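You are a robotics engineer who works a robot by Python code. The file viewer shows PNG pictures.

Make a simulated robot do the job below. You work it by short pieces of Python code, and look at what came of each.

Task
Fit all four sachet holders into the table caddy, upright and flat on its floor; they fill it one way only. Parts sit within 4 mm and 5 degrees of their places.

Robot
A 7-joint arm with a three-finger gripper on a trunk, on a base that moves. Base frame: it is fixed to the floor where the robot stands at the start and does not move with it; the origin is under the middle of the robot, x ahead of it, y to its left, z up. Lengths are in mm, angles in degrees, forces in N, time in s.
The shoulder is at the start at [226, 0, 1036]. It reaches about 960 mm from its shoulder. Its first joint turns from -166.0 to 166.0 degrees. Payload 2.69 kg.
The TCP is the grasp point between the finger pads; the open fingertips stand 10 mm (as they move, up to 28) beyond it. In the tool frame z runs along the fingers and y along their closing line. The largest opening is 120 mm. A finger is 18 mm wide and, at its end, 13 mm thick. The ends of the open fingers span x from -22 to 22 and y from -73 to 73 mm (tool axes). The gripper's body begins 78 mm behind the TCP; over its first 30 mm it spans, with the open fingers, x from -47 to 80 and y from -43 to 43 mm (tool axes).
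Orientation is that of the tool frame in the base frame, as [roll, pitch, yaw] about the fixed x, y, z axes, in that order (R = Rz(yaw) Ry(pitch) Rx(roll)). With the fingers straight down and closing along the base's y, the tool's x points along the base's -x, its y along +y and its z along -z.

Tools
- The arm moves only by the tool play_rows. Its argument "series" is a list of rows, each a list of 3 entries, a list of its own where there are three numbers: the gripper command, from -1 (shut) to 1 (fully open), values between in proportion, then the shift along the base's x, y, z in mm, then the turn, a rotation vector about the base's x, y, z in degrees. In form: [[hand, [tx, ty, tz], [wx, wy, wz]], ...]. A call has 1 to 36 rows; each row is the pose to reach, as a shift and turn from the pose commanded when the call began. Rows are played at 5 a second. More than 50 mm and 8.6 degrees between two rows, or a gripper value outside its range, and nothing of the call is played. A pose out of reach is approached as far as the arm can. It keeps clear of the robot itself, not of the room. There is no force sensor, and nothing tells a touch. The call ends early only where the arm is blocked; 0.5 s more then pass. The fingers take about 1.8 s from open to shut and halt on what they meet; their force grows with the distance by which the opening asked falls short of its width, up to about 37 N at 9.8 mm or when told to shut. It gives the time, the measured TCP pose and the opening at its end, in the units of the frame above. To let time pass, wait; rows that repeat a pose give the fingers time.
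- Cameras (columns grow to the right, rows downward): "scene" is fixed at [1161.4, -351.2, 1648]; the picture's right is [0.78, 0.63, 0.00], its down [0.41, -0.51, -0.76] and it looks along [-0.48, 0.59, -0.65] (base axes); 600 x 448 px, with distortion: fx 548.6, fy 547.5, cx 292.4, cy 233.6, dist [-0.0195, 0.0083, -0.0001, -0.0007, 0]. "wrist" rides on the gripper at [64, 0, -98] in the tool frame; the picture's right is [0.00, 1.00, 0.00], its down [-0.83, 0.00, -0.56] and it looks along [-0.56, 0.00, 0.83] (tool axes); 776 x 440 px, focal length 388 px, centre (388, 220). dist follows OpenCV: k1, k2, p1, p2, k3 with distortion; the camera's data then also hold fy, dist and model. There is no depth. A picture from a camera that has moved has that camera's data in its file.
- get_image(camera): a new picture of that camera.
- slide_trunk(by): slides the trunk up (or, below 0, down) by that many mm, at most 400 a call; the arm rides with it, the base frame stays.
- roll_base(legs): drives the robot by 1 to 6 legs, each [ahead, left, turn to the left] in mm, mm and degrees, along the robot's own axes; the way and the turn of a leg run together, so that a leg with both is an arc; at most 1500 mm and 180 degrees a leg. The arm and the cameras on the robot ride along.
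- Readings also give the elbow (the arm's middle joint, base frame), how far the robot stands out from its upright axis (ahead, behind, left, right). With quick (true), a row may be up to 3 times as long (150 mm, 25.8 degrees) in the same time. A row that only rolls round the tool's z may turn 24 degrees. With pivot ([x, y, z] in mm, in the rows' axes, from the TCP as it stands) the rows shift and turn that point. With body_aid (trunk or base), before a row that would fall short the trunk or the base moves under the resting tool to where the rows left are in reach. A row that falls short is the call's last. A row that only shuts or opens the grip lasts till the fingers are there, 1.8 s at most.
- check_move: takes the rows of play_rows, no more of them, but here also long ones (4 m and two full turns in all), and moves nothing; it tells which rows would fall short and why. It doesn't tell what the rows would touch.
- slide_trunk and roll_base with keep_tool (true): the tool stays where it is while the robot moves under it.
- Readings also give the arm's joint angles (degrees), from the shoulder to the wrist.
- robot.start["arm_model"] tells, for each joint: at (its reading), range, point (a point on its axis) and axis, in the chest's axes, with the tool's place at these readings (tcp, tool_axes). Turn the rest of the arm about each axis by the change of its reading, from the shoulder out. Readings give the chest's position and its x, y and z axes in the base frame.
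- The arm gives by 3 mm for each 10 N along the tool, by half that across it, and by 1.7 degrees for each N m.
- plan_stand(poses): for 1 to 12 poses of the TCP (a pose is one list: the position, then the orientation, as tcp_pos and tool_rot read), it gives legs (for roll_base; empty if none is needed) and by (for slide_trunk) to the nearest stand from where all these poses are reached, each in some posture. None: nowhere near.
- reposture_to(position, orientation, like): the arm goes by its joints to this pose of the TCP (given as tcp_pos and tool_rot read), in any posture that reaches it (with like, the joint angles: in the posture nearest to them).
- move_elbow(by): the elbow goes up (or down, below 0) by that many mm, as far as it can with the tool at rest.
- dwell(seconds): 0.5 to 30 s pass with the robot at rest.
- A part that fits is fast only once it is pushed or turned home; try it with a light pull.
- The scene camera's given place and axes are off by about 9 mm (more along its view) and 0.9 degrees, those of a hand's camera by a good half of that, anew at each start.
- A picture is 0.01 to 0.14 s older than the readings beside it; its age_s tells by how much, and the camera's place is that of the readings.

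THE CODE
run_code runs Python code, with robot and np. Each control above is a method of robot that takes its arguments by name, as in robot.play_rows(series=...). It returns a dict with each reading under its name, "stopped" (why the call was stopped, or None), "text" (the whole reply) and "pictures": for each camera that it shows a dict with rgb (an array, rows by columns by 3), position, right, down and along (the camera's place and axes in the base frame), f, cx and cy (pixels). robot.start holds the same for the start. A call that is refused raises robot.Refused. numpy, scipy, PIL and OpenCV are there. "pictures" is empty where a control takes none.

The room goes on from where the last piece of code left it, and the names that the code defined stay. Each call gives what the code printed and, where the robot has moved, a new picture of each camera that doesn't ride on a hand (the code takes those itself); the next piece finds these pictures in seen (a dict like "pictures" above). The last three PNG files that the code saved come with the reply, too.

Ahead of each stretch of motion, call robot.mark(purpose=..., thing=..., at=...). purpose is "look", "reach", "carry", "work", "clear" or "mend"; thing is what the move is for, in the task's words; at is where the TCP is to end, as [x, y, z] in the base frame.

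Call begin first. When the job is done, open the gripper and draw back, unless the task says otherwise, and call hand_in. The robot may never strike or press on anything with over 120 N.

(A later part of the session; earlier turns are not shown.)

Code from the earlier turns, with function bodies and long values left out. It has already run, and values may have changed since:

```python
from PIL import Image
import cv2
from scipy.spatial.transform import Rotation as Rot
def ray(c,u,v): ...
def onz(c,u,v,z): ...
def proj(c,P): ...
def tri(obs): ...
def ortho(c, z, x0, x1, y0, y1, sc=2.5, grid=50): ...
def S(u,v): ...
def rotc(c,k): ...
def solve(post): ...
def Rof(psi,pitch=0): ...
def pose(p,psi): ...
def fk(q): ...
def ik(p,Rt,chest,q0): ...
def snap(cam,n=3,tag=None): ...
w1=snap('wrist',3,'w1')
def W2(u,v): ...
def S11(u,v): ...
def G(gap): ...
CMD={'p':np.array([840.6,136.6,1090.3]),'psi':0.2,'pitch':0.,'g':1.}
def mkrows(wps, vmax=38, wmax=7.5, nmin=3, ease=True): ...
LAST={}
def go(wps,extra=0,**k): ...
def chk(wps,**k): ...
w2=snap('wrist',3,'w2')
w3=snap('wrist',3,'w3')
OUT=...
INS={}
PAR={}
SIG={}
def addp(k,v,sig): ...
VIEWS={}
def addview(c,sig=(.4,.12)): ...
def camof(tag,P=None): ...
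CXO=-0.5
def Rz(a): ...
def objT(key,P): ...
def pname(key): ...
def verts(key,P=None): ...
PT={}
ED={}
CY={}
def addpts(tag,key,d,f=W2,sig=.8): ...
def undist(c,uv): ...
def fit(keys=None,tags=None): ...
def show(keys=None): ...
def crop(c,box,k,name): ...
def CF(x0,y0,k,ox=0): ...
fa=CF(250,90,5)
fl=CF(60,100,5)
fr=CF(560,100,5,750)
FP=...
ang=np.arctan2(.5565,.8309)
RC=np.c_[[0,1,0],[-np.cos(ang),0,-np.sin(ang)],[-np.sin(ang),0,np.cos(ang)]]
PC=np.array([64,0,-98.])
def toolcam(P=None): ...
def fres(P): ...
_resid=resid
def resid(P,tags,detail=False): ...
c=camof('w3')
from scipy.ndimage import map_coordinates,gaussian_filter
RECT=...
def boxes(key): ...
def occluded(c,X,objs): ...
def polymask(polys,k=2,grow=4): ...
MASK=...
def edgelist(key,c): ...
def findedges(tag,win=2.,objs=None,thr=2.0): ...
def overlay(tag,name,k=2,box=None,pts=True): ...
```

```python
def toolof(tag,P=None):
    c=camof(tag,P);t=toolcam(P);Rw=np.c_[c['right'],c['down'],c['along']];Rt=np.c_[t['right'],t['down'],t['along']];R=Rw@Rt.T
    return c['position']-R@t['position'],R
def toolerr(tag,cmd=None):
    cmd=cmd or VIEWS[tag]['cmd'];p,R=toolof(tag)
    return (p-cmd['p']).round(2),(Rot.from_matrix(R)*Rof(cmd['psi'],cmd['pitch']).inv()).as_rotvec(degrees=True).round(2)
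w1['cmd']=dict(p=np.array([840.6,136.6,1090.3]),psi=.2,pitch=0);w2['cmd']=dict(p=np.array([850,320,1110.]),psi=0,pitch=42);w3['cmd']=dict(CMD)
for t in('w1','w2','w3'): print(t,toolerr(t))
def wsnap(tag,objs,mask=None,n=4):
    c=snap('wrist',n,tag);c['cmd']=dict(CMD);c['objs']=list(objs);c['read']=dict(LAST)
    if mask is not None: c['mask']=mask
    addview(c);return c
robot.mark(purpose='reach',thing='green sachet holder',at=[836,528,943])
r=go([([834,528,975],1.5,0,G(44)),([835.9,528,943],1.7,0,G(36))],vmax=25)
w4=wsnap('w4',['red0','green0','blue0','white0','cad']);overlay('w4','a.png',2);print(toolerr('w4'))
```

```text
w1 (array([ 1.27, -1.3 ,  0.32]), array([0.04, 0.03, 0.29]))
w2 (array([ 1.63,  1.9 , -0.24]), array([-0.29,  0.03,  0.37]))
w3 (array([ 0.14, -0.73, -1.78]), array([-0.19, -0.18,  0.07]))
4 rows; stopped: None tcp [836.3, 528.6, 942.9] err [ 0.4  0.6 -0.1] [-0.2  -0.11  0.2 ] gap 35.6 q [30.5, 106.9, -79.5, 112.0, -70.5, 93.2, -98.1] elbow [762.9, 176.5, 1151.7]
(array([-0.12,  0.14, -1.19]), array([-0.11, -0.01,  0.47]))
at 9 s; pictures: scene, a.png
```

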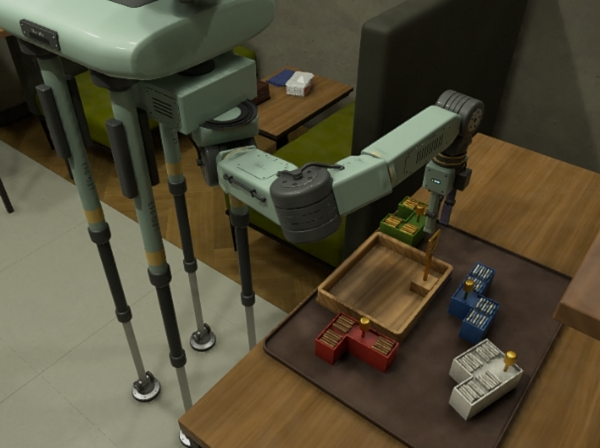

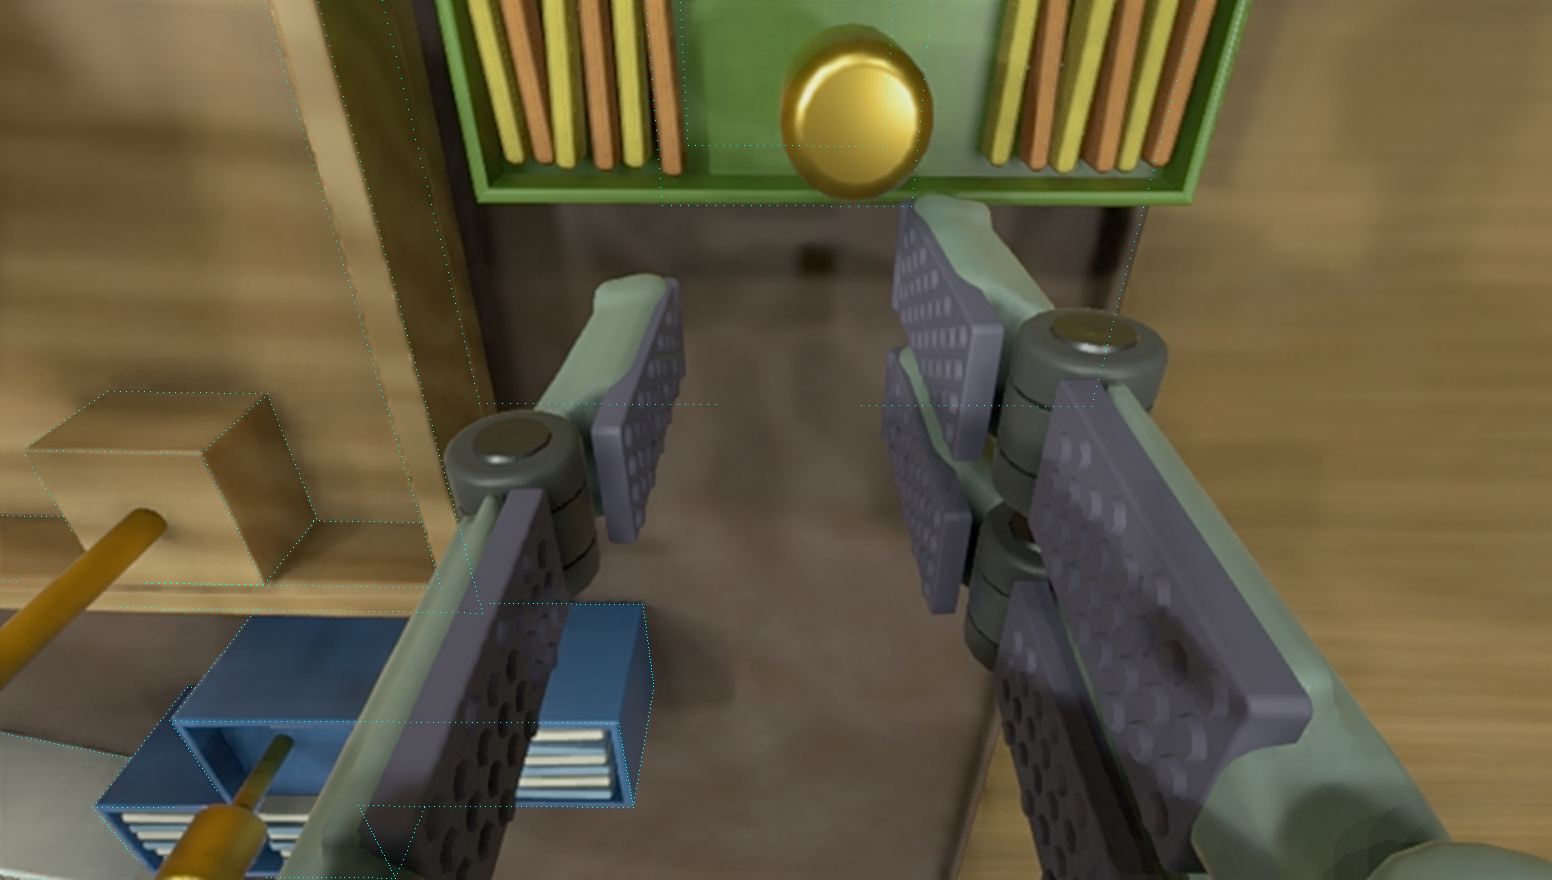

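```python
MASK[36]=polymask([[(270,880),(460,515),(443,450),(535,405),(595,285),(680,275),(688,370),(637,545),(600,545),(598,585),(565,610),(492,880)],[(900,200),(985,198),(1055,305),(1170,345),(1150,420),(1452,845),(1552,845),(1552,880),(1040,880),(995,675),(963,620),(932,612),(880,430),(885,350),(890,305)]])
w4['mask']=MASK[36]
s2=snap('scene',5,'s2');s2['objs']=['red0','green1','blue0','white0','cad'];addview(s2)
w4['objs']=['red0','green1','blue0','white0','cad']
addp('green1',[792,538,1.7,863.7,0,0],[30,30,10,5,5,5])
addpts('w4','green1',{'t1':(477,205),'t2':(1192,206),'k':(858,121)})
fit(['green1']);show(['green1'])
for it in range(2):
    findedges('w4',3);findedges('s2',2.5);fit(['green1','vw4'])
show(['green1','vw4'])
overlay('w4','a.png',2);overlay('s2','c.png',8,(360,180,480,290))
```

```text
green1 [797.77 534.71   1.84 863.76   0.    -1.1 ] +- [0.44 0.26 0.17 0.44 0.24 0.37]
green1 [ 7.9719e+02  5.3452e+02  1.6100e+00  8.6316e+02 -3.2000e-01 -7.4000e-01] +- [0.25 0.16 0.1  0.22 0.18 0.25]
vw4 [ 0.51 -0.14 -0.13 -0.02 -0.14 -0.04] +- [0.19 0.22 0.19 0.05 0.05 0.04]
at 9 s; pictures: a.png, c.png
```

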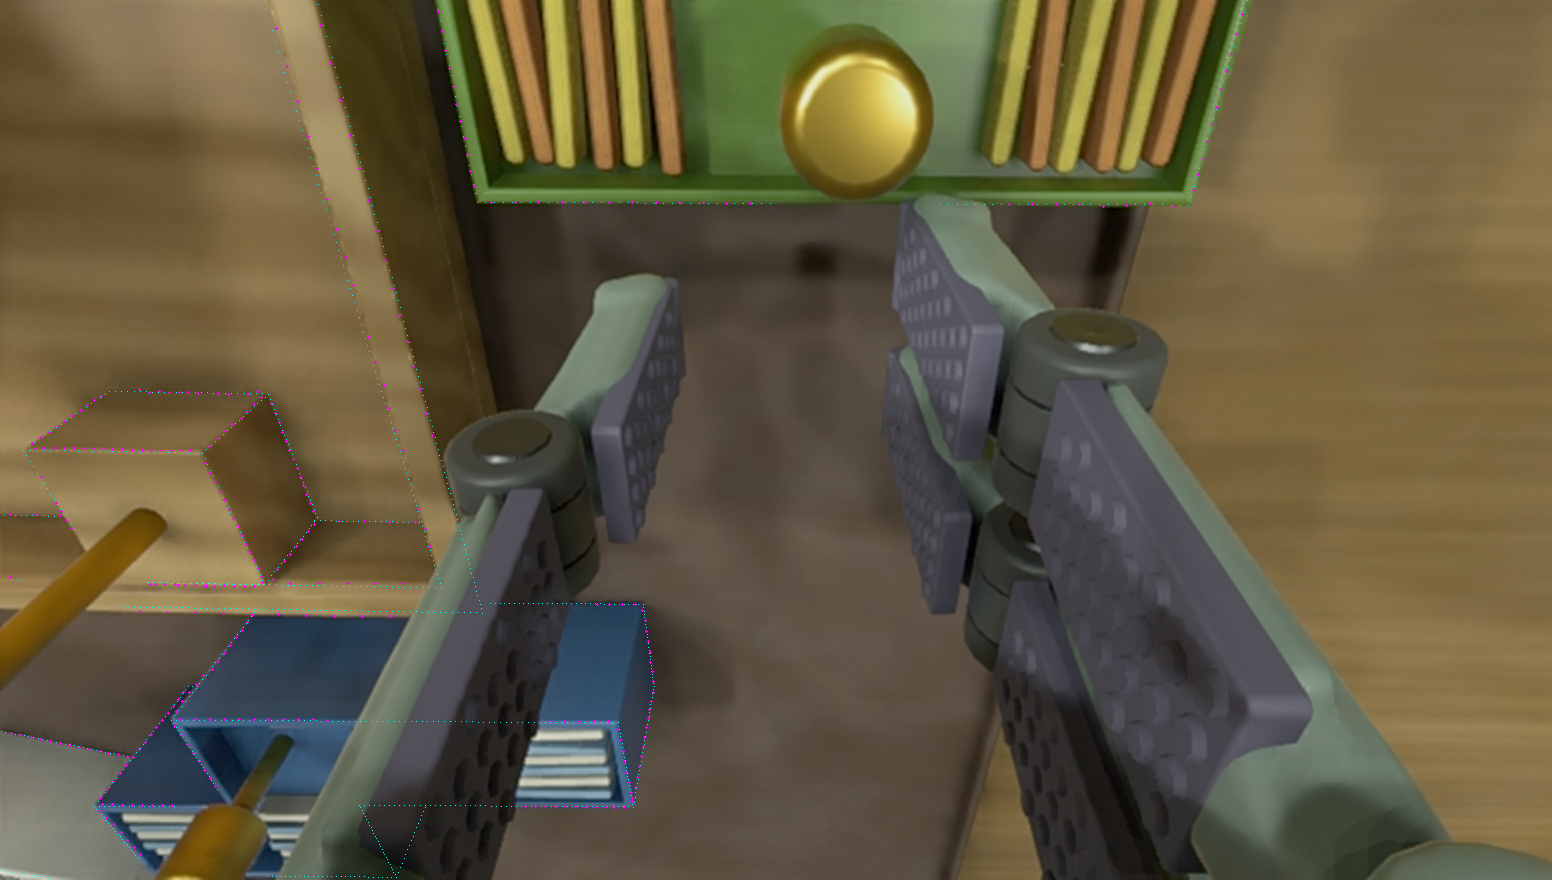

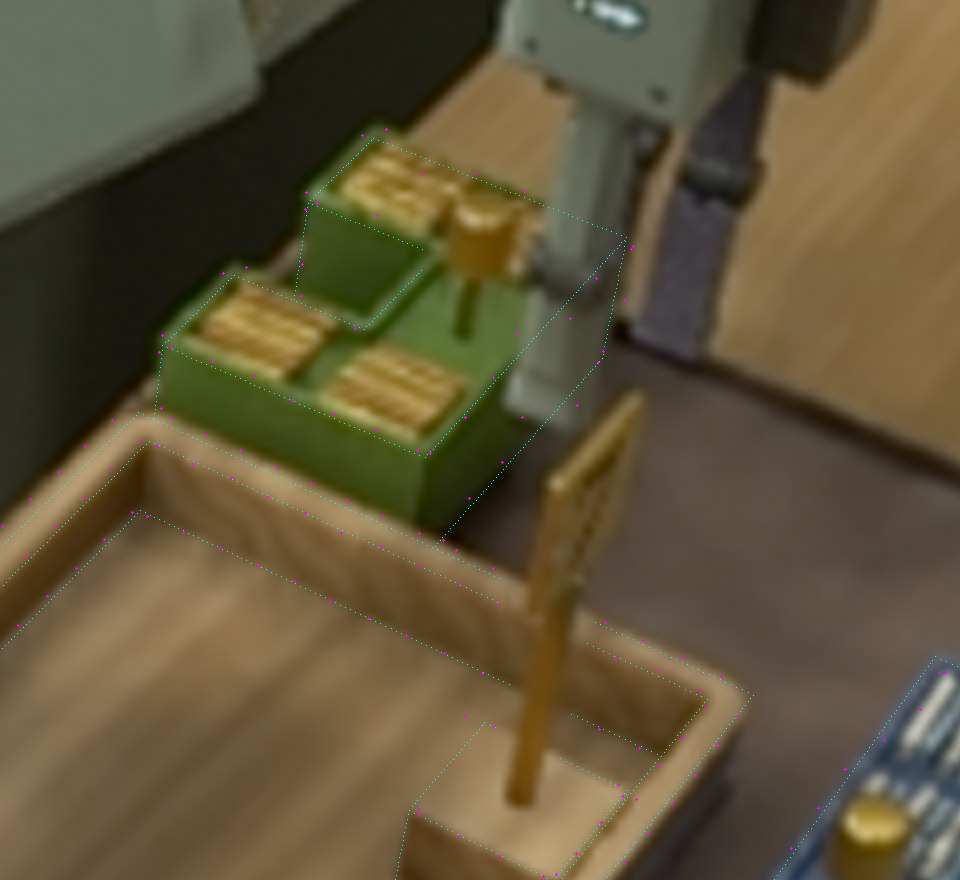

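```python
addpts('s2','green1',{'t0':(158,335),'t1':(418,447),'t3':(380,124),'t4':(305,190),'t7':(240,262),'k':(483,212)},CF(360,180,8),.6)
ED['s2']=[e for e in ED['s2'] if e[0]!='green1']
fb=lambda u,v:np.array(W2(u,v))
CY['w4']=[('green1',np.array([fb(780,118),fb(934,118)]),.5)]
fit(['green1','vw4']);show(['green1','vw4'])
for it in range(2):
    findedges('w4',2);fit(['green1','vw4'])
show(['green1','vw4']);print({k:v.round(1) for k,v in verts('green1').items() if k[0] in 'kb'})
overlay('s2','c.png',8,(360,180,480,290));print(toolerr('w4'))
```

```text
green1 [ 7.9706e+02  5.3458e+02  1.5400e+00  8.6330e+02 -4.0000e-01 -5.6000e-01] +- [0.26 0.15 0.1  0.23 0.13 0.25]
vw4 [ 0.61 -0.03 -0.19  0.01 -0.15 -0.03] +- [0.19 0.22 0.2  0.05 0.05 0.04]
green1 [ 7.9714e+02  5.3466e+02  1.5200e+00  8.6332e+02 -4.1000e-01 -5.6000e-01] +- [0.26 0.15 0.1  0.23 0.13 0.25]
vw4 [ 0.72  0.06 -0.16  0.01 -0.17 -0.01] +- [0.19 0.22 0.2  0.05 0.05 0.04]
{'b0': array([739.4, 473.7, 863.2]), 'b1': array([818. , 475.8, 864. ]), 'b2': array([814.8, 594.5, 863.1]), 'b3': array([736.2, 592.4, 862.3]), 'b4': array([737.2, 553.9, 862.6]), 'b5': array([777.3, 554.9, 863. ]), 'b6': array([778.4, 513.3, 863.3]), 'b7': array([738.3, 512.3, 862.9]), 'k': array([796.4, 535.2, 941.5]), 'k0': array([796.6, 535.1, 922.4])}
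(array([-0.19,  0.53, -1.04]), array([-0.26, -0.01,  0.38]))
at 9 s; pictures: c.png
```

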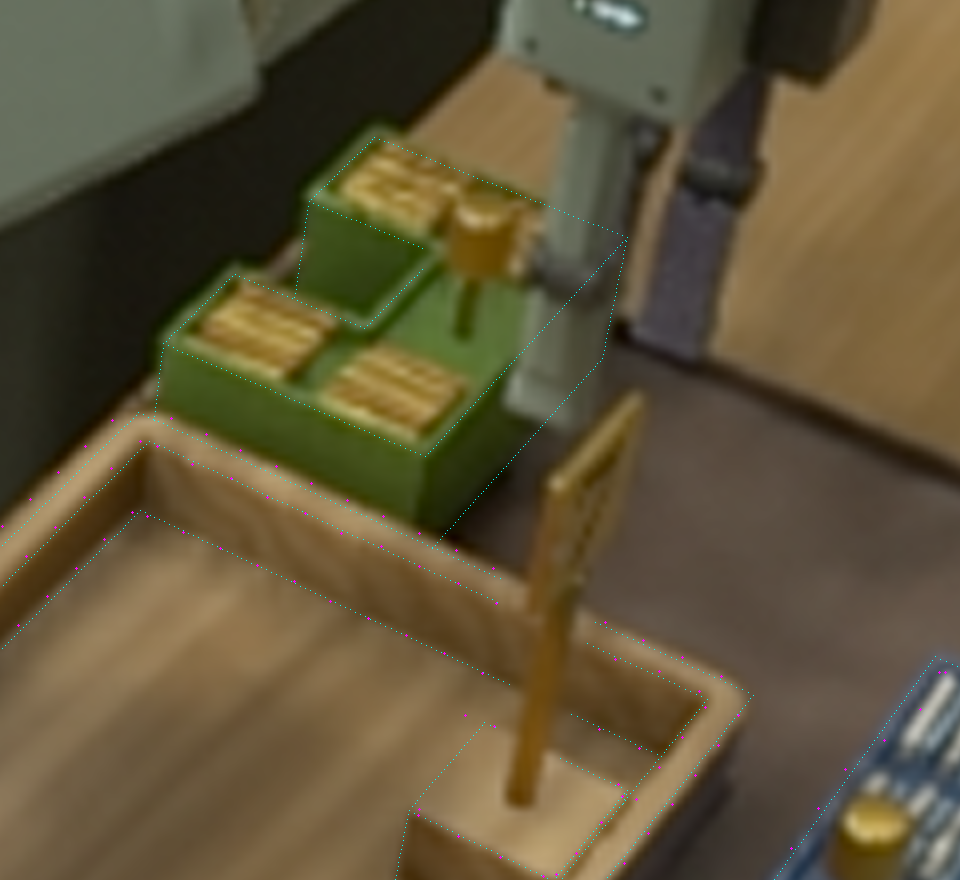

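```python
c=snap('wrist',2);d=np.abs(c['rgbf']-w4['rgbf'])[:110,200:650].mean();print('diff',d)
if d<4:
    robot.mark(purpose='mend',thing='green sachet holder',at=[796.6,534.7,943.5])
    r=go([([822,533.5,944],1.5,0,G(38)),([796.6,534.7,943.5],1.3,0,G(34))],vmax=18)
    w5=wsnap('w5',['red0','green1','blue0','white0','cad'],MASK[36]);overlay('w5','a.png',2);print(toolerr('w5'))
```

```text
diff 1.913096
4 rows; stopped: None tcp [796.9, 535.6, 943.1] err [ 0.3  0.9 -0.4] [-0.19 -0.4   0.2 ] gap 34.4 q [30.6, 107.9, -77.9, 118.0, -68.9, 92.0, -91.5] elbow [761.3, 175.5, 1153.4]
(array([ 1.27, -0.22, -0.61]), array([-0.14, -0.35,  0.41]))
at 10 s; pictures: scene, a.png
```

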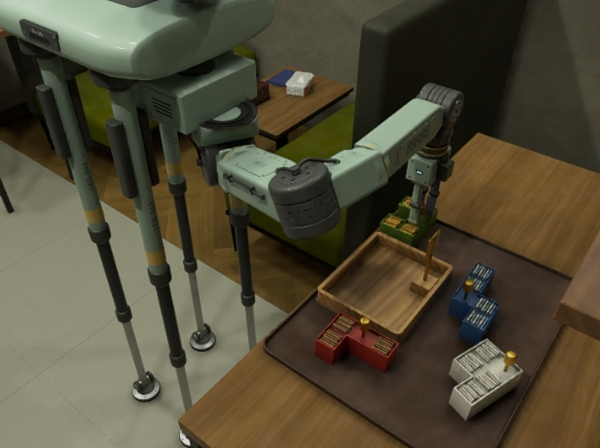

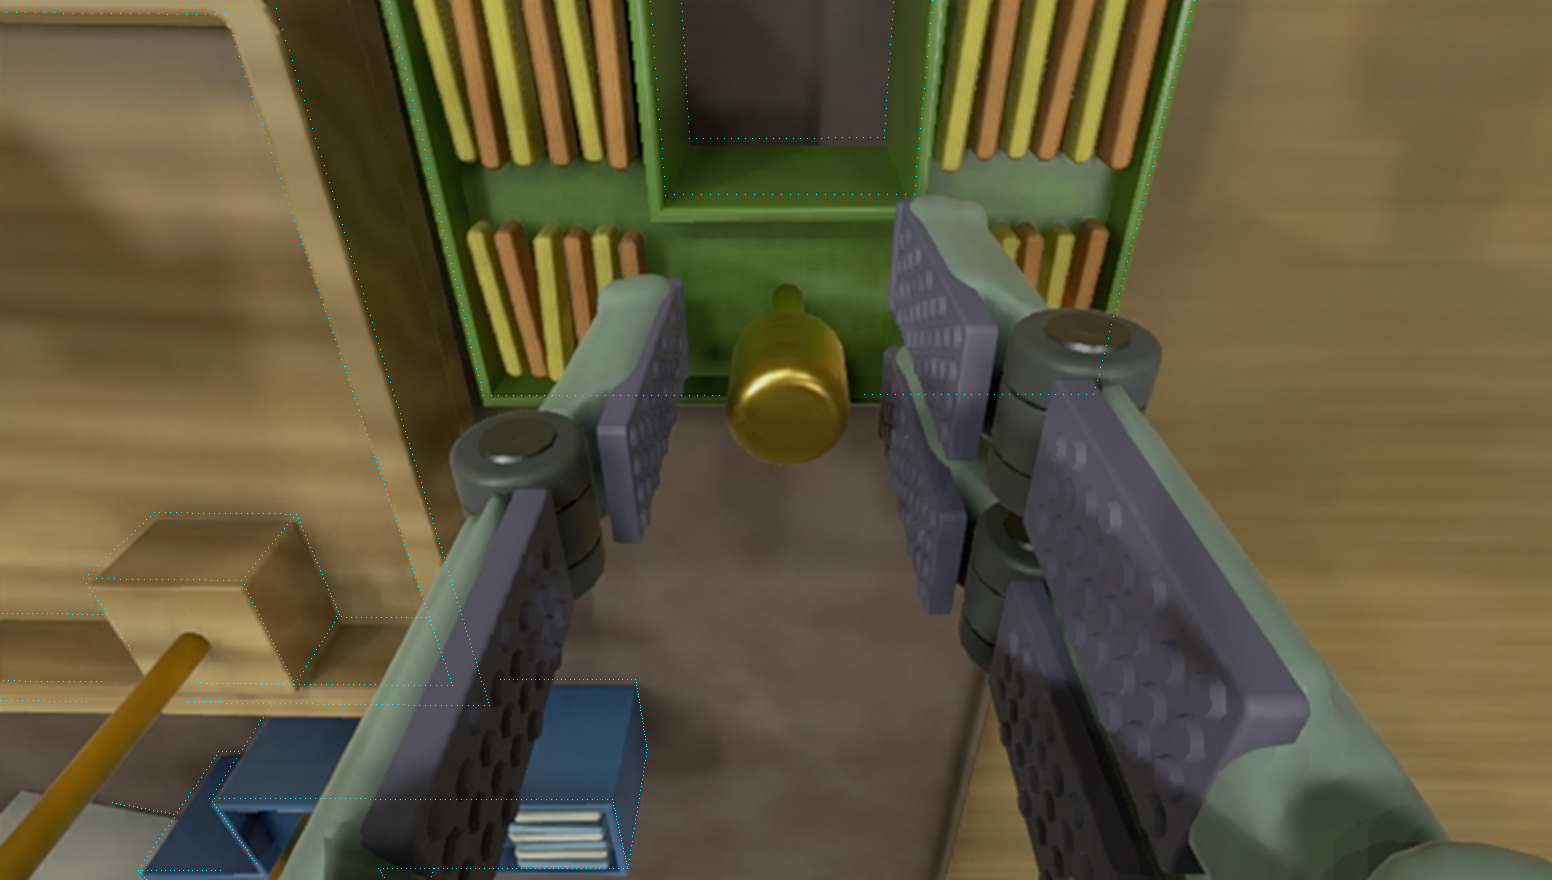

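```python
for t in VIEWS:
    if 'v'+t in SIG: SIG['v'+t][:]=[.8]*3+[.17]*3
addpts('w5','cad',{'p0':(88,584),'p3':(244,587),'q0':(152,519),'q3':(298,519),'q2':(338,624),'i3':(229,27)},sig=1)
addpts('w5','blue0',{'t7':(612,803),'b7':(637,686),'t0':(214,805)},sig=1)
addpts('w5','green1',{'t1':(481,405),'t6':(663,207),'t5':(916,207),'k':(789,414)},sig=1)
CY['w5']=[('green1',np.array([fb(728,402),fb(849,402)]),.5)]
fit(['vw5','green1','vw4']);show(['vw5','green1','vw4'])
for it in range(2):
    findedges('w5',2.5);findedges('w4',2);fit()
show()
for t in ('w3','w4','w5'): print(t,toolerr(t))
p,R=toolof('w5');print('knob in tool',((verts('green1')['k']-p)@R).round(2))
overlay('w5','a.png',2)
```

```text
vw5 [ 0.67 -1.35 -0.77  0.15 -0.12 -0.  ] +- [0.31 0.38 0.38 0.11 0.1  0.09]
green1 [ 7.9708e+02  5.3473e+02  1.4900e+00  8.6344e+02 -3.8000e-01 -3.6000e-01] +- [0.26 0.16 0.1  0.25 0.12 0.25]
vw4 [ 0.85  0.29 -0.14  0.06 -0.2   0.  ] +- [0.21 0.24 0.21 0.06 0.05 0.04]
c [40.01] +- [0.1]
e [0.82] +- [0.04]
h [43.09] +- [0.18]
zt [864.13] +- [0.95]
hk [78.15] +- [0.49]
rk [8.79] +- [0.09]
hk0 [54.91] +- [9.94]
wt [2.] +- [1.]
red0 [878.21 195.93   1.89] +- [0.68 0.67 0.16]
green0 [835.72 527.46   1.69] +- [0.59 0.5  0.13]
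blue0 [975.93 389.39   1.95] +- [0.8  0.5  0.12]
white0 [1098.27  283.2   -18.42] +- [1.09 0.7  0.17]
cad [835.26 344.68   0.89] +- [0.57 0.47 0.12]
cin [ 80.24 101.6 ] +- [0.25 0.26]
cw [7.74] +- [0.1]
zr [35.97] +- [0.35]
zf [11.5] +- [0.29]
blk [19.26] +- [0.06]
zb [36.78] +- [0.27]
mount [-0.69  3.6   6.55  0.63 -0.49  0.12] +- [0.21 0.34 0.62 0.09 0.09 0.07]
smount [ 1.78 -2.07 -4.48  0.08 -0.1  -0.01] +- [2.58 2.35 3.08 0.12 0.14 0.12]
vw1 [0.13 0.1  0.61 0.05 0.18 0.11] +- [0.73 0.62 0.56 0.1  0.1  0.09]
vw2 [-0.35 -0.13  0.36  0.01  0.06 -0.06] +- [0.67 0.66 0.61 0.12 0.11 0.09]
vw3 [-0.31  0.09 -0.25 -0.09  0.    0.1 ] +- [0.49 0.48 0.43 0.09 0.09 0.08]
fing [ 8.76 12.93 27.29  9.98 45.92  0.43  1.94] +- [0.08 0.11 0.57 0.47 0.35 0.23 0.2 ]
vw4 [ 0.31  0.56 -0.28  0.11 -0.21 -0.04] +- [0.47 0.45 0.44 0.09 0.09 0.08]
green1 [ 7.9688e+02  5.3403e+02  1.6100e+00  8.6412e+02 -3.7000e-01 -1.2000e-01] +- [0.57 0.51 0.13 0.92 0.11 0.19]
vw5 [ 0.22 -0.95 -0.37  0.15 -0.18  0.06] +- [0.48 0.47 0.43 0.09 0.09 0.08]
w3 (array([ 0.38, -1.18, -1.82]), array([-0.2 , -0.21,  0.06]))
w4 (array([ 0.01,  0.04, -0.76]), array([-0.31,  0.09,  0.39]))
w5 (array([ 0.02, -0.38, -0.99]), array([-0.26, -0.2 ,  0.27]))
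knob in tool [-0.1   0.21  0.24]
at 10 s; pictures: a.png
```

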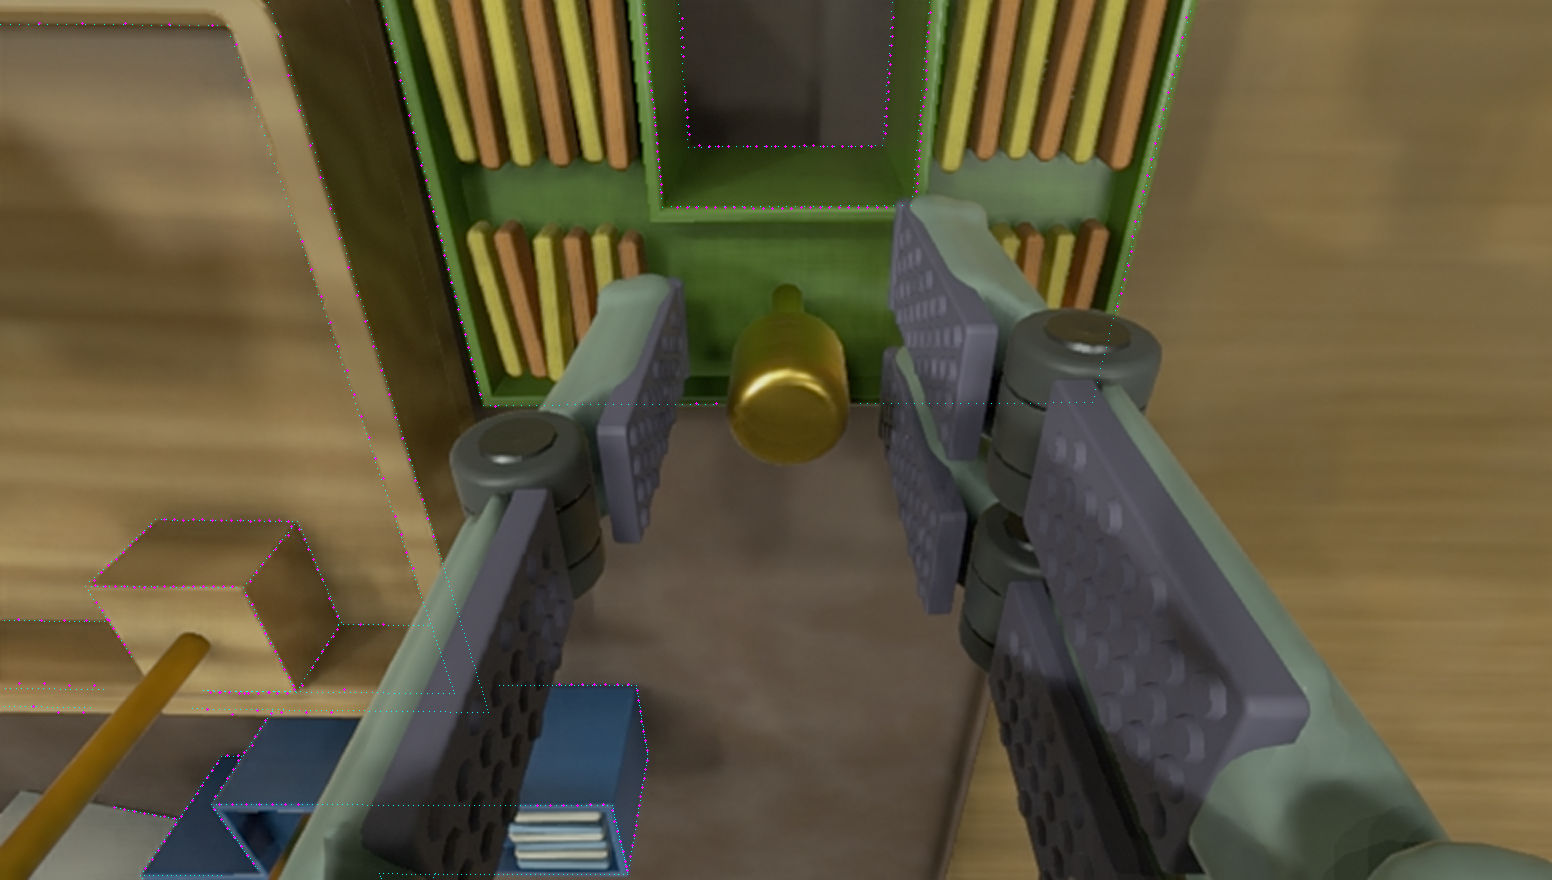

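```python
def grip(g,n=1):
    r=robot.play_rows(series=[[g,[0,0,0],[0,0,0]]]*n);CMD['g']=g;LAST.clear();LAST.update(r);print('gap',r['finger_gap'],r['tcp_pos'],r['time_s'],r['stopped']);return r
robot.mark(purpose='reach',thing='green sachet holder',at=[796.6,534.7,943.5])
grip(-1)
w6=wsnap('w6',['red0','green1','blue0','white0','cad']);overlay('w6','a.png',2)
```

```text
gap 16.7 [797.1, 535.6, 943.1] 11.0 None
at 11 s; pictures: scene, a.png
```

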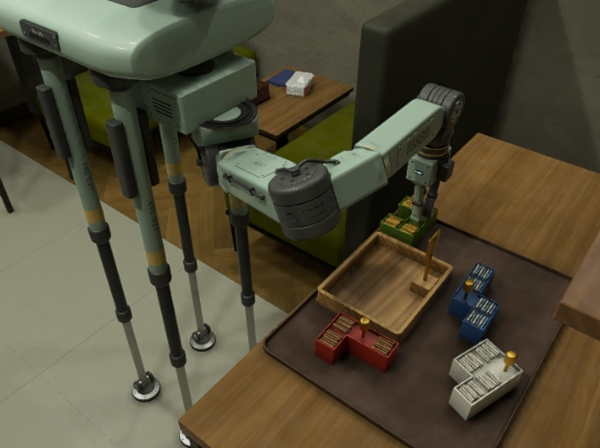

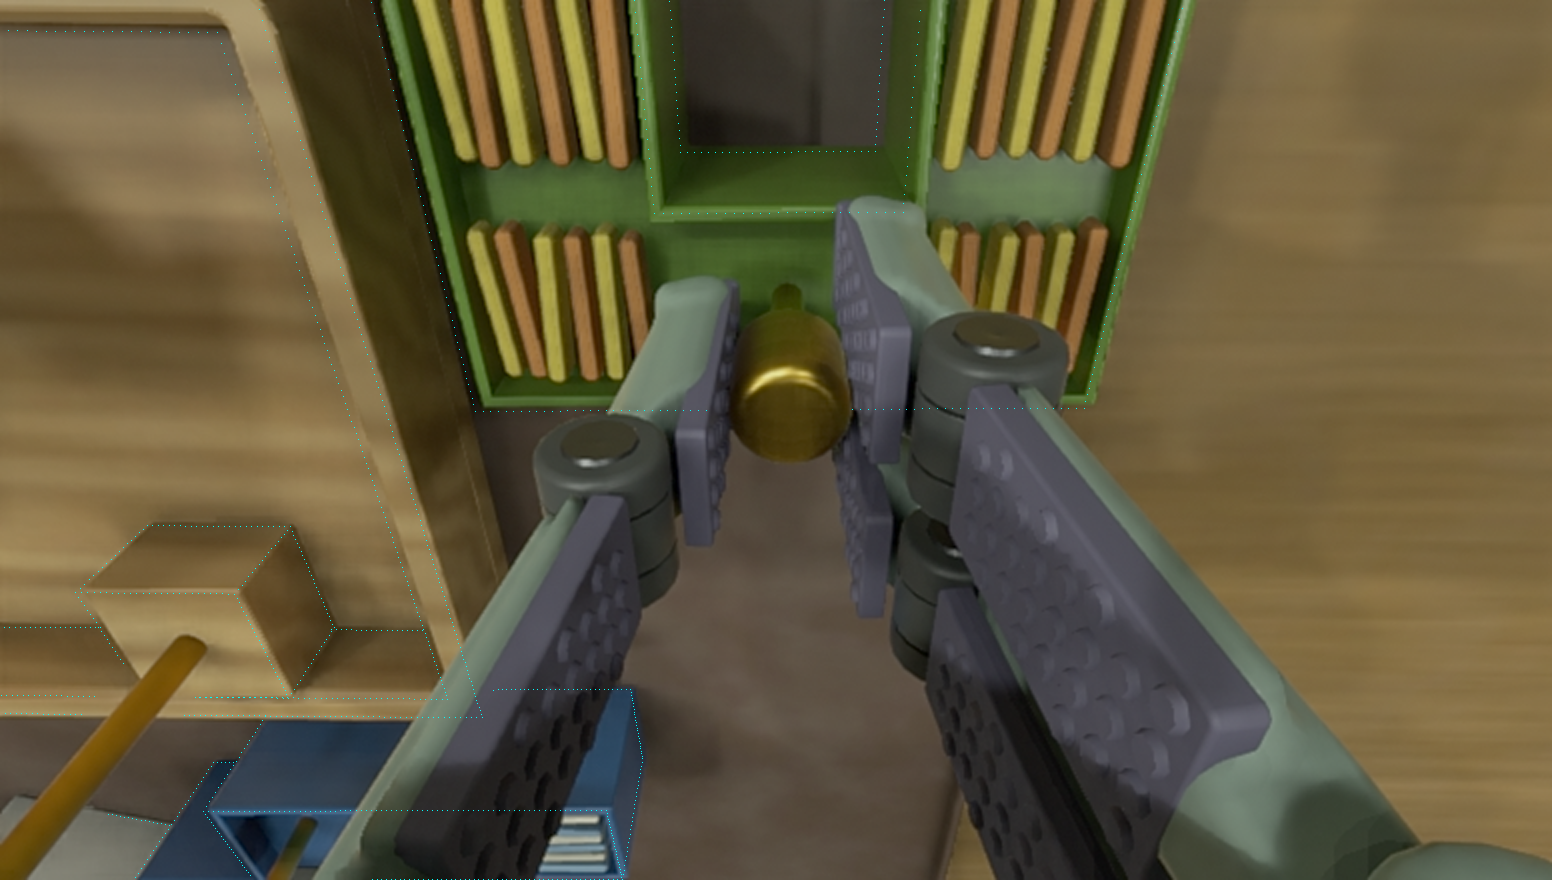

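```python
MASK[17]=polymask([[(335,880),(545,515),(532,460),(605,410),(658,285),(740,278),(742,320),(790,280),(835,320),(835,200),(920,200),(968,310),(1068,345),(1058,415),(1418,845),(1552,845),(1552,880),(990,880),(925,680),(890,620),(858,618),(833,455),(790,468),(728,440),(715,548),(682,548),(678,590),(642,610),(535,880)]])
w6['mask']=MASK[17]
TGT={'green':((-20,-80),-90),'red':((60,-40),-90),'blue':((-60,0),0),'white':((-20,80),90)}
def target(n,off=(0,0)):
    x,y,a=PAR['cad'];l,k=TGT[n];return (Rz(a)@np.r_[np.array(l)+off,0])[:2]+[x,y],a+k
print(target('green'))
robot.mark(purpose='carry',thing='green sachet holder',at=[816.5,264.4,955])
wps=[([796.6,534,985],1.3,0,-1),([800,420,1003],-42,0,-1),([815,285,998],-86,0,-1),([817.3,265.4,990],-89.4,0,-1)]
chk(wps);r=go(wps,vmax=32,wmax=7.5)
w7=wsnap('w7',['red0','greenH7','blue0','white0','cad'],MASK[17])
def held(key,tag,tag0,key0):
    p0,R0_=toolof(tag0);p1,R1=toolof(tag);Ro,to=objT(key0,PAR);R=R1@R0_.T@Ro;t=R1@R0_.T@(to-p0)+p1
    yaw=np.degrees(np.arctan2(R[1,0]-R[0,1],R[0,0]+R[1,1]));tl=Rot.from_matrix(R@Rz(-yaw)).as_rotvec(degrees=True)
    addp(key,[t[0],t[1],yaw,t[2],tl[0],tl[1]],[5,5,5,5,3,3])
held('greenH7','w7','w5','green1');overlay('w7','a.png',2)
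```

```text
(array([816.50859392, 264.37492999]), np.float64(-89.10821432539674))
18 every row is in reach
18 rows; stopped: None tcp [818.2, 266.6, 990.0] err [0.9 1.2 0. ] [-0.   0.3 -0.1] gap 16.7 q [74.9, 111.2, -69.9, 120.5, -61.3, 95.5, -39.5] elbow [569.7, 8.2, 1174.7]
at 15 s; pictures: scene, a.png
```

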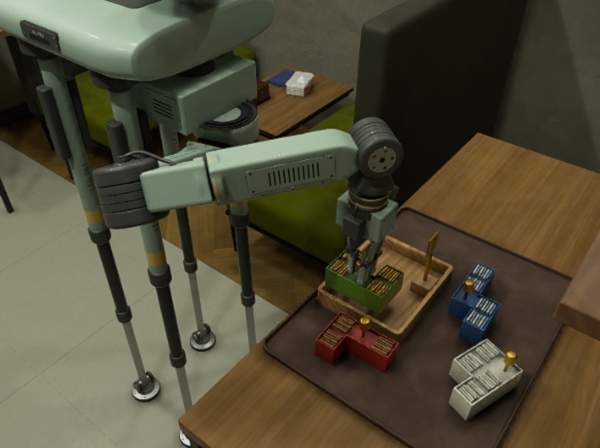

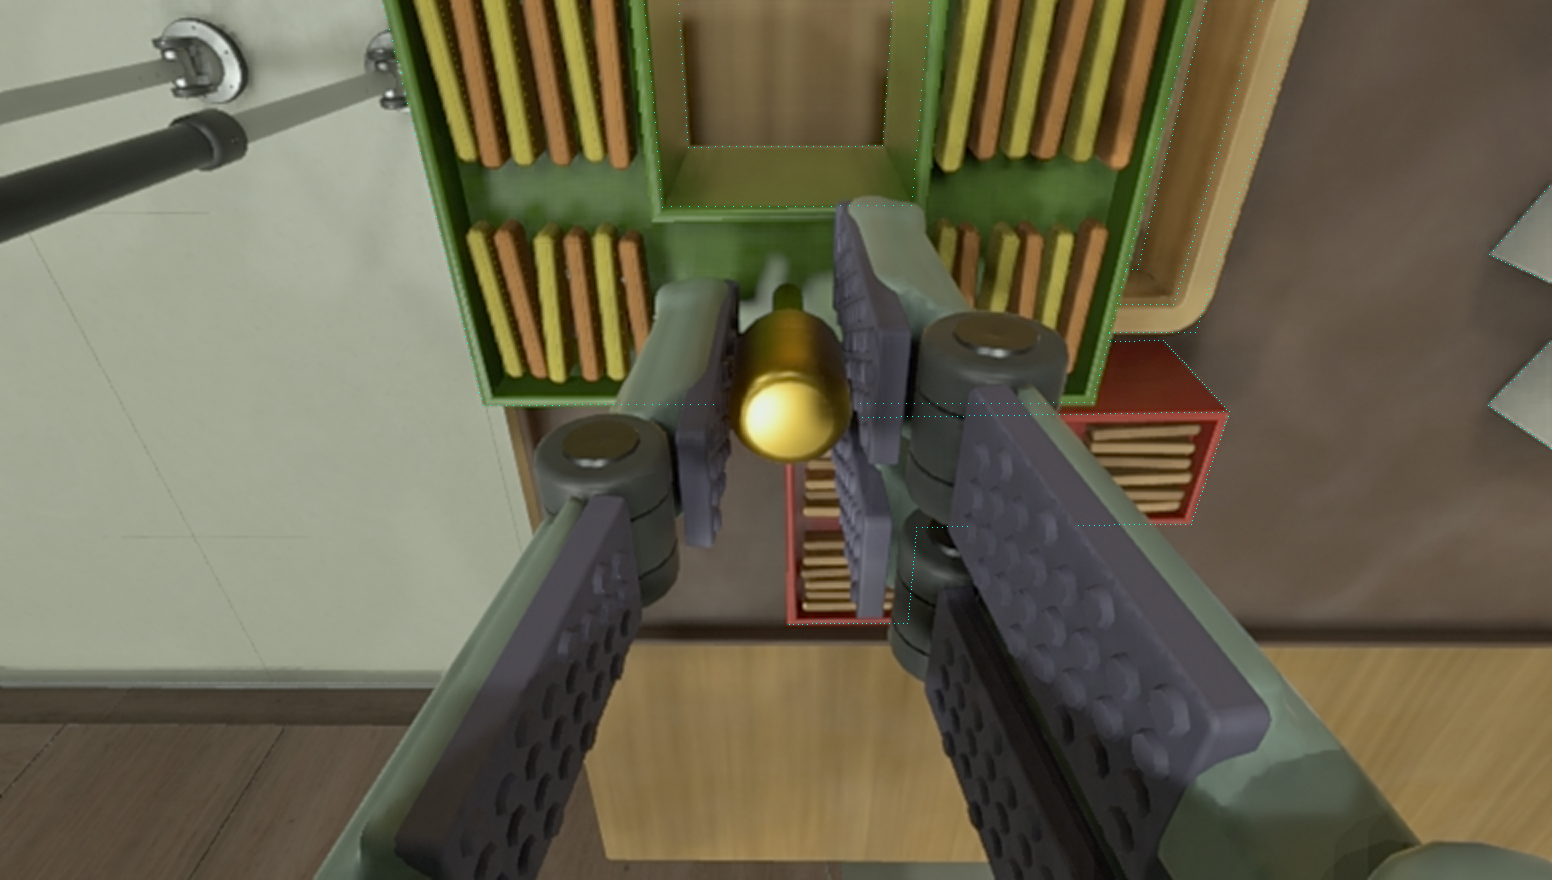

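```python
np.set_printoptions(suppress=True,linewidth=160)
del VIEWS['w6'],PAR['vw6']
for it in range(2):
    findedges('w7',2.5);fit(['vw7','greenH7'])
findedges('w7',2);fit()
show(['c','e','h','zt','cad','cin','cw','zr','zf','mount','vw7','greenH7','red0','white0','blue0'])
def incad(key):
    R,t=objT('cad',PAR);V=verts(key);n=pname(key);c=PAR['c'][0];e=PAR['e'][0]
    l,k=TGT[n];o=(OUT[n]*c+INS[n]*e)@Rz(k)[:2,:2].T+np.array(l)*c/40
    B=np.array([(V['b%d'%i]-t)@R for i in range(len(o))]);T=np.array([(V['t%d'%i]-t)@R for i in range(len(o))])
    Ro,to=objT(key,PAR);Rr=Rot.from_matrix(R.T@Ro@Rz(-k)).as_rotvec(degrees=True)
    print(key,'knob base off',(((to-t)@R)[:2]-np.array(l)*c/40).round(2),'above floor',(to[2]-t[2]-PAR['zf'][0]).round(2),'rot',Rr.round(2))
    print(' nominal',o.round(0).tolist());print(' bottom off',np.c_[B[:,:2]-o,B[:,2]-PAR['zf'][0]].round(1).tolist());print(' top off',(T[:,:2]-o).round(1).tolist())
incad('greenH7');print(toolerr('w7'));overlay('w7','a.png',2)
```

```text
c [40.02] +- [0.09]
e [0.81] +- [0.03]
h [43.17] +- [0.17]
zt [864.13] +- [0.87]
cad [834.94 344.52   0.85] +- [0.4  0.38 0.11]
cin [ 80.24 101.72] +- [0.24 0.23]
cw [7.67] +- [0.1]
zr [36.16] +- [0.29]
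zf [11.66] +- [0.27]
mount [-0.65  3.55  6.38  0.61 -0.5   0.13] +- [0.18 0.33 0.57 0.08 0.08 0.07]
vw7 [ 0.11 -0.09 -0.04  0.   -0.01  0.03] +- [0.34 0.35 0.35 0.09 0.09 0.08]
greenH7 [818.33 265.59 -89.19 912.7    0.2    0.15] +- [0.39 0.44 0.16 0.81 0.26 0.2 ]
red0 [878.08 195.8    1.93] +- [0.49 0.56 0.13]
white0 [1098.32  283.19  -18.48] +- [0.91 0.61 0.15]
blue0 [975.77 389.14   1.93] +- [0.65 0.43 0.12]
greenH7 knob base off [2.24 1.38] above floor 36.91 rot [ 0.2   0.15 -0.04]
 nominal [[-79.0, -21.0], [-79.0, -99.0], [39.0, -99.0], [39.0, -21.0], [1.0, -21.0], [1.0, -61.0], [-41.0, -61.0], [-41.0, -21.0]]
 bottom off [[2.3, 1.4, 37.3], [2.2, 1.4, 37.0], [2.2, 1.3, 36.7], [2.3, 1.3, 37.0], [2.3, 1.4, 37.1], [2.2, 1.4, 36.9], [2.2, 1.4, 37.0], [2.3, 1.4, 37.2]]
 top off [[2.4, 1.3], [2.3, 1.3], [2.3, 1.2], [2.4, 1.2], [2.4, 1.2], [2.4, 1.2], [2.4, 1.2], [2.4, 1.2]]
(array([1.1 , 0.16, 0.71]), array([-0.03,  0.33,  0.17]))
at 15 s; pictures: a.png
```

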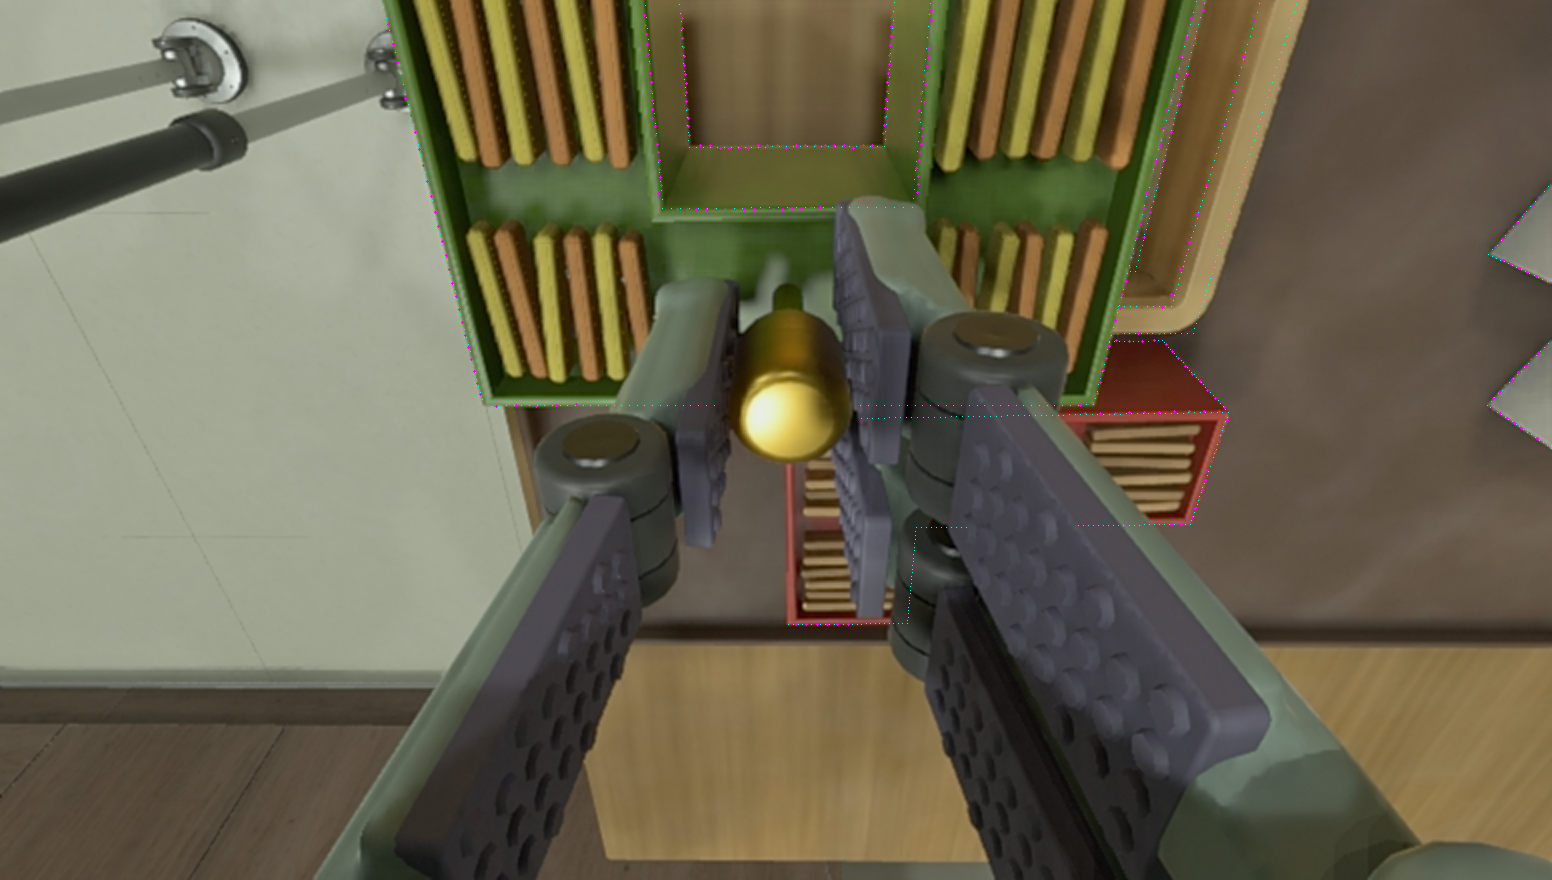

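```python
def edres(key):
    for d in resid(PAR,list(VIEWS),True):
        if d[1]==key and len(d[2])==4 and d[0][0]=='w': print(d[0],d[2],len(d[3]),d[3].mean().round(2),d[3].std().round(2),end=' | ')
    print()
edres('cad')
p=CMD['p']
r=go([(p+[-.8,-.4,-16],-89.4,0,-1),(p+[-1.5,-.9,-34],-89.4,0,-1)],vmax=12)
w8=wsnap('w8',['red0','greenH8','blue0','white0','cad'],MASK[17]);held('greenH8','w8','w7','greenH7')
def refit(tag,keys,wins=(4,2.5,2)):
    for w_ in wins:
        findedges(tag,w_);fit(['v'+tag]+keys,[tag])
refit('w8',['greenH8']);show(['vw8','greenH8']);incad('greenH8');print(toolerr('w8'));overlay('w8','a.png',2)
```

```text
w1 i0i1 20 0.26 0.64 | w1 o0o1 21 -0.17 0.15 | w1 p0p1 3 -0.14 0.11 | w1 q0q1 3 -0.47 0.17 | w1 p0q0 4 -0.03 0.32 | w1 i1i2 8 -0.79 0.04 | w1 o1o2 8 1.93 0.13 | w1 f1f2 9 -0.19 0.19 | w1 f2f3 3 -1.1 0.04 | w1 p2p3 5 -0.12 0.13 | w1 p3p0 10 -0.03 0.08 | w1 q3q0 9 -0.19 0.07 | w1 p3q3 5 -0.34 0.49 | w3 p0p1 6 -0.39 0.1 | w3 p0q0 6 0.39 0.07 | w3 i1i2 8 -1.72 0.58 | w3 o1o2 11 1.61 0.6 | w3 f1f2 13 -0.58 0.15 | w3 p1p2 4 0.43 0.21 | w3 i2i3 10 0.07 0.46 | w3 o2o3 12 -0.12 0.15 | w3 p2p3 2 -0.5 0.27 | w3 q2q3 5 -0.44 0.06 | w3 p3p0 12 0.48 0.15 | w3 q3q0 11 0.22 0.18 | w3 p3q3 5 0.48 0.96 | w4 p0p1 6 -0.07 0.13 | w4 p0q0 10 0.2 0.13 | w4 i1i2 11 -0.99 1.2 | w4 o1o2 10 0.64 0.41 | w4 f1f2 7 -0.52 0.21 | w4 p1p2 11 0.89 0.15 | w4 i2i3 17 0.47 0.39 | w4 o2o3 15 -0.42 0.35 | w4 p2p3 14 -0.22 0.53 | w4 q2q3 13 -0.59 0.12 | w4 p2q2 8 0.4 0.43 | w4 p3p0 18 0.68 0.24 | w4 q3q0 11 -0.08 0.45 | w4 p3q3 8 -0.48 0.35 | w5 p0p1 7 -0.17 0.13 | w5 p0q0 9 0.77 0.13 | w5 i1i2 9 -1.12 1.29 | w5 o1o2 9 1.22 1.01 | w5 f1f2 7 -0.49 0.11 | w5 p1p2 9 0.75 0.27 | w5 i2i3 17 0.75 0.28 | w5 o2o3 20 -0.77 0.53 | w5 p2p3 11 -0.02 0.39 | w5 q2q3 9 -0.43 0.14 | w5 p2q2 7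 0.46 0.15 | w5 i3i0 5 0.39 0.24 | w5 p3p0 15 0.2 0.37 | w5 q3q0 14 0.2 0.2 | w5 p3q3 8 0.17 0.5 | w7 i0i1 3 0.65 0.09 | w7 o0o1 3 -0.26 0.03 | w7 i1i2 10 -0.45 0.43 | w7 f1f2 9 0.33 0.15 | 
4 rows; stopped: None tcp [817.1, 264.0, 956.4] err [ 1.3 -0.5  0.4] [-0.1  0.2  0.2] gap 16.7 q [75.1, 109.1, -73.5, 123.5, -65.0, 92.8, -38.7] elbow [572.4, 1.5, 1161.4]
vw8 [ 0.35 -0.01  0.66 -0.28 -0.13 -0.01] +- [0.28 0.25 0.19 0.06 0.07 0.07]
greenH8 [817.96 263.07 -89.29 877.43  -0.4    0.31] +- [0.13 0.21 0.13 0.2  0.24 0.2 ]
greenH8 knob base off [ 1.83 -1.14] above floor 1.65 rot [-0.4   0.32 -0.14]
 nominal [[-79.0, -21.0], [-79.0, -99.0], [39.0, -99.0], [39.0, -21.0], [1.0, -21.0], [1.0, -61.0], [-41.0, -61.0], [-41.0, -21.0]]
 bottom off [[2.0, -1.0, 1.6], [1.8, -1.0, 2.1], [1.8, -1.3, 1.5], [2.0, -1.3, 0.9], [2.0, -1.2, 1.1], [1.9, -1.2, 1.4], [1.9, -1.1, 1.6], [2.0, -1.1, 1.4]]
 top off [[2.2, -0.7], [2.0, -0.7], [2.0, -1.0], [2.2, -1.0], [2.2, -0.9], [2.1, -0.9], [2.1, -0.8], [2.2, -0.8]]
(array([ 2.4 , -0.78, -0.57]), array([-0.38,  0.38,  0.2 ]))
at 16 s; pictures: scene, a.png
```

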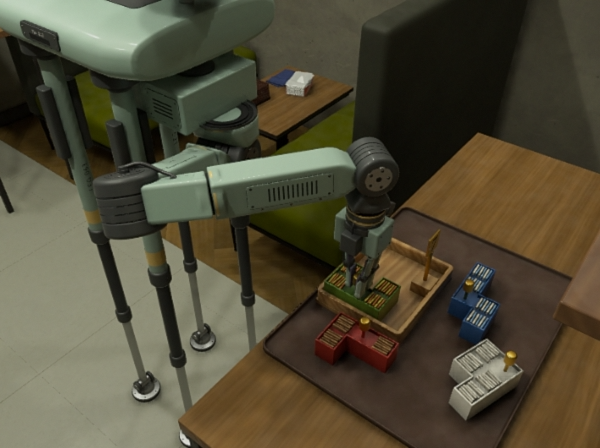

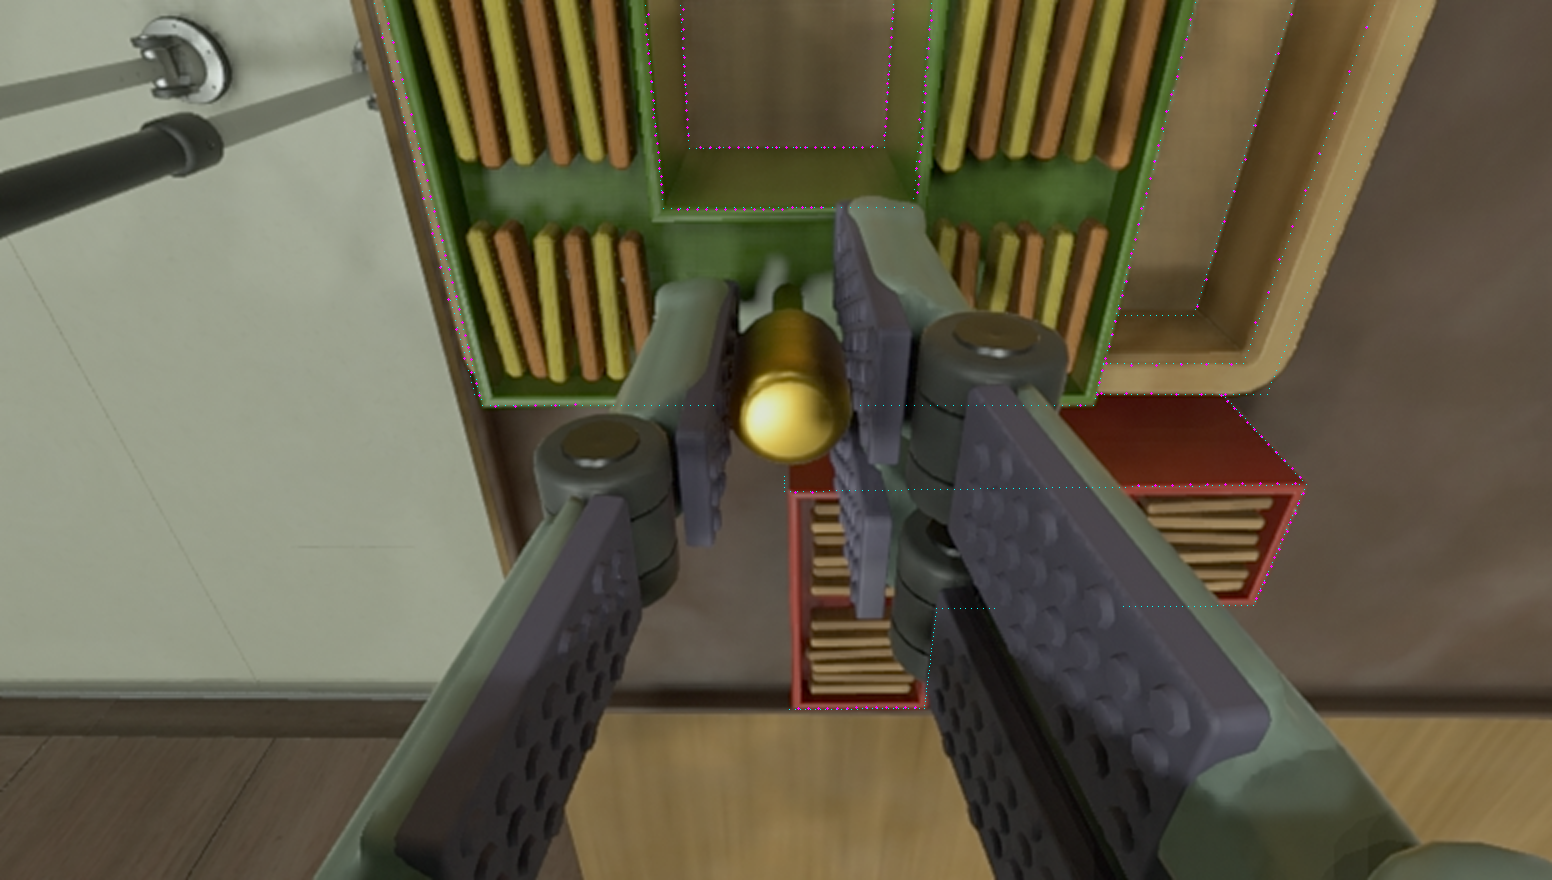

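```python
crop(w8,(530,0,740,260),5,'a.png');crop(w5,(0,0,260,370),4,'b.png');crop(w1,(490,0,660,190),6,'c.png')
```

```text
at 16 s; pictures: a.png, b.png, c.png
```

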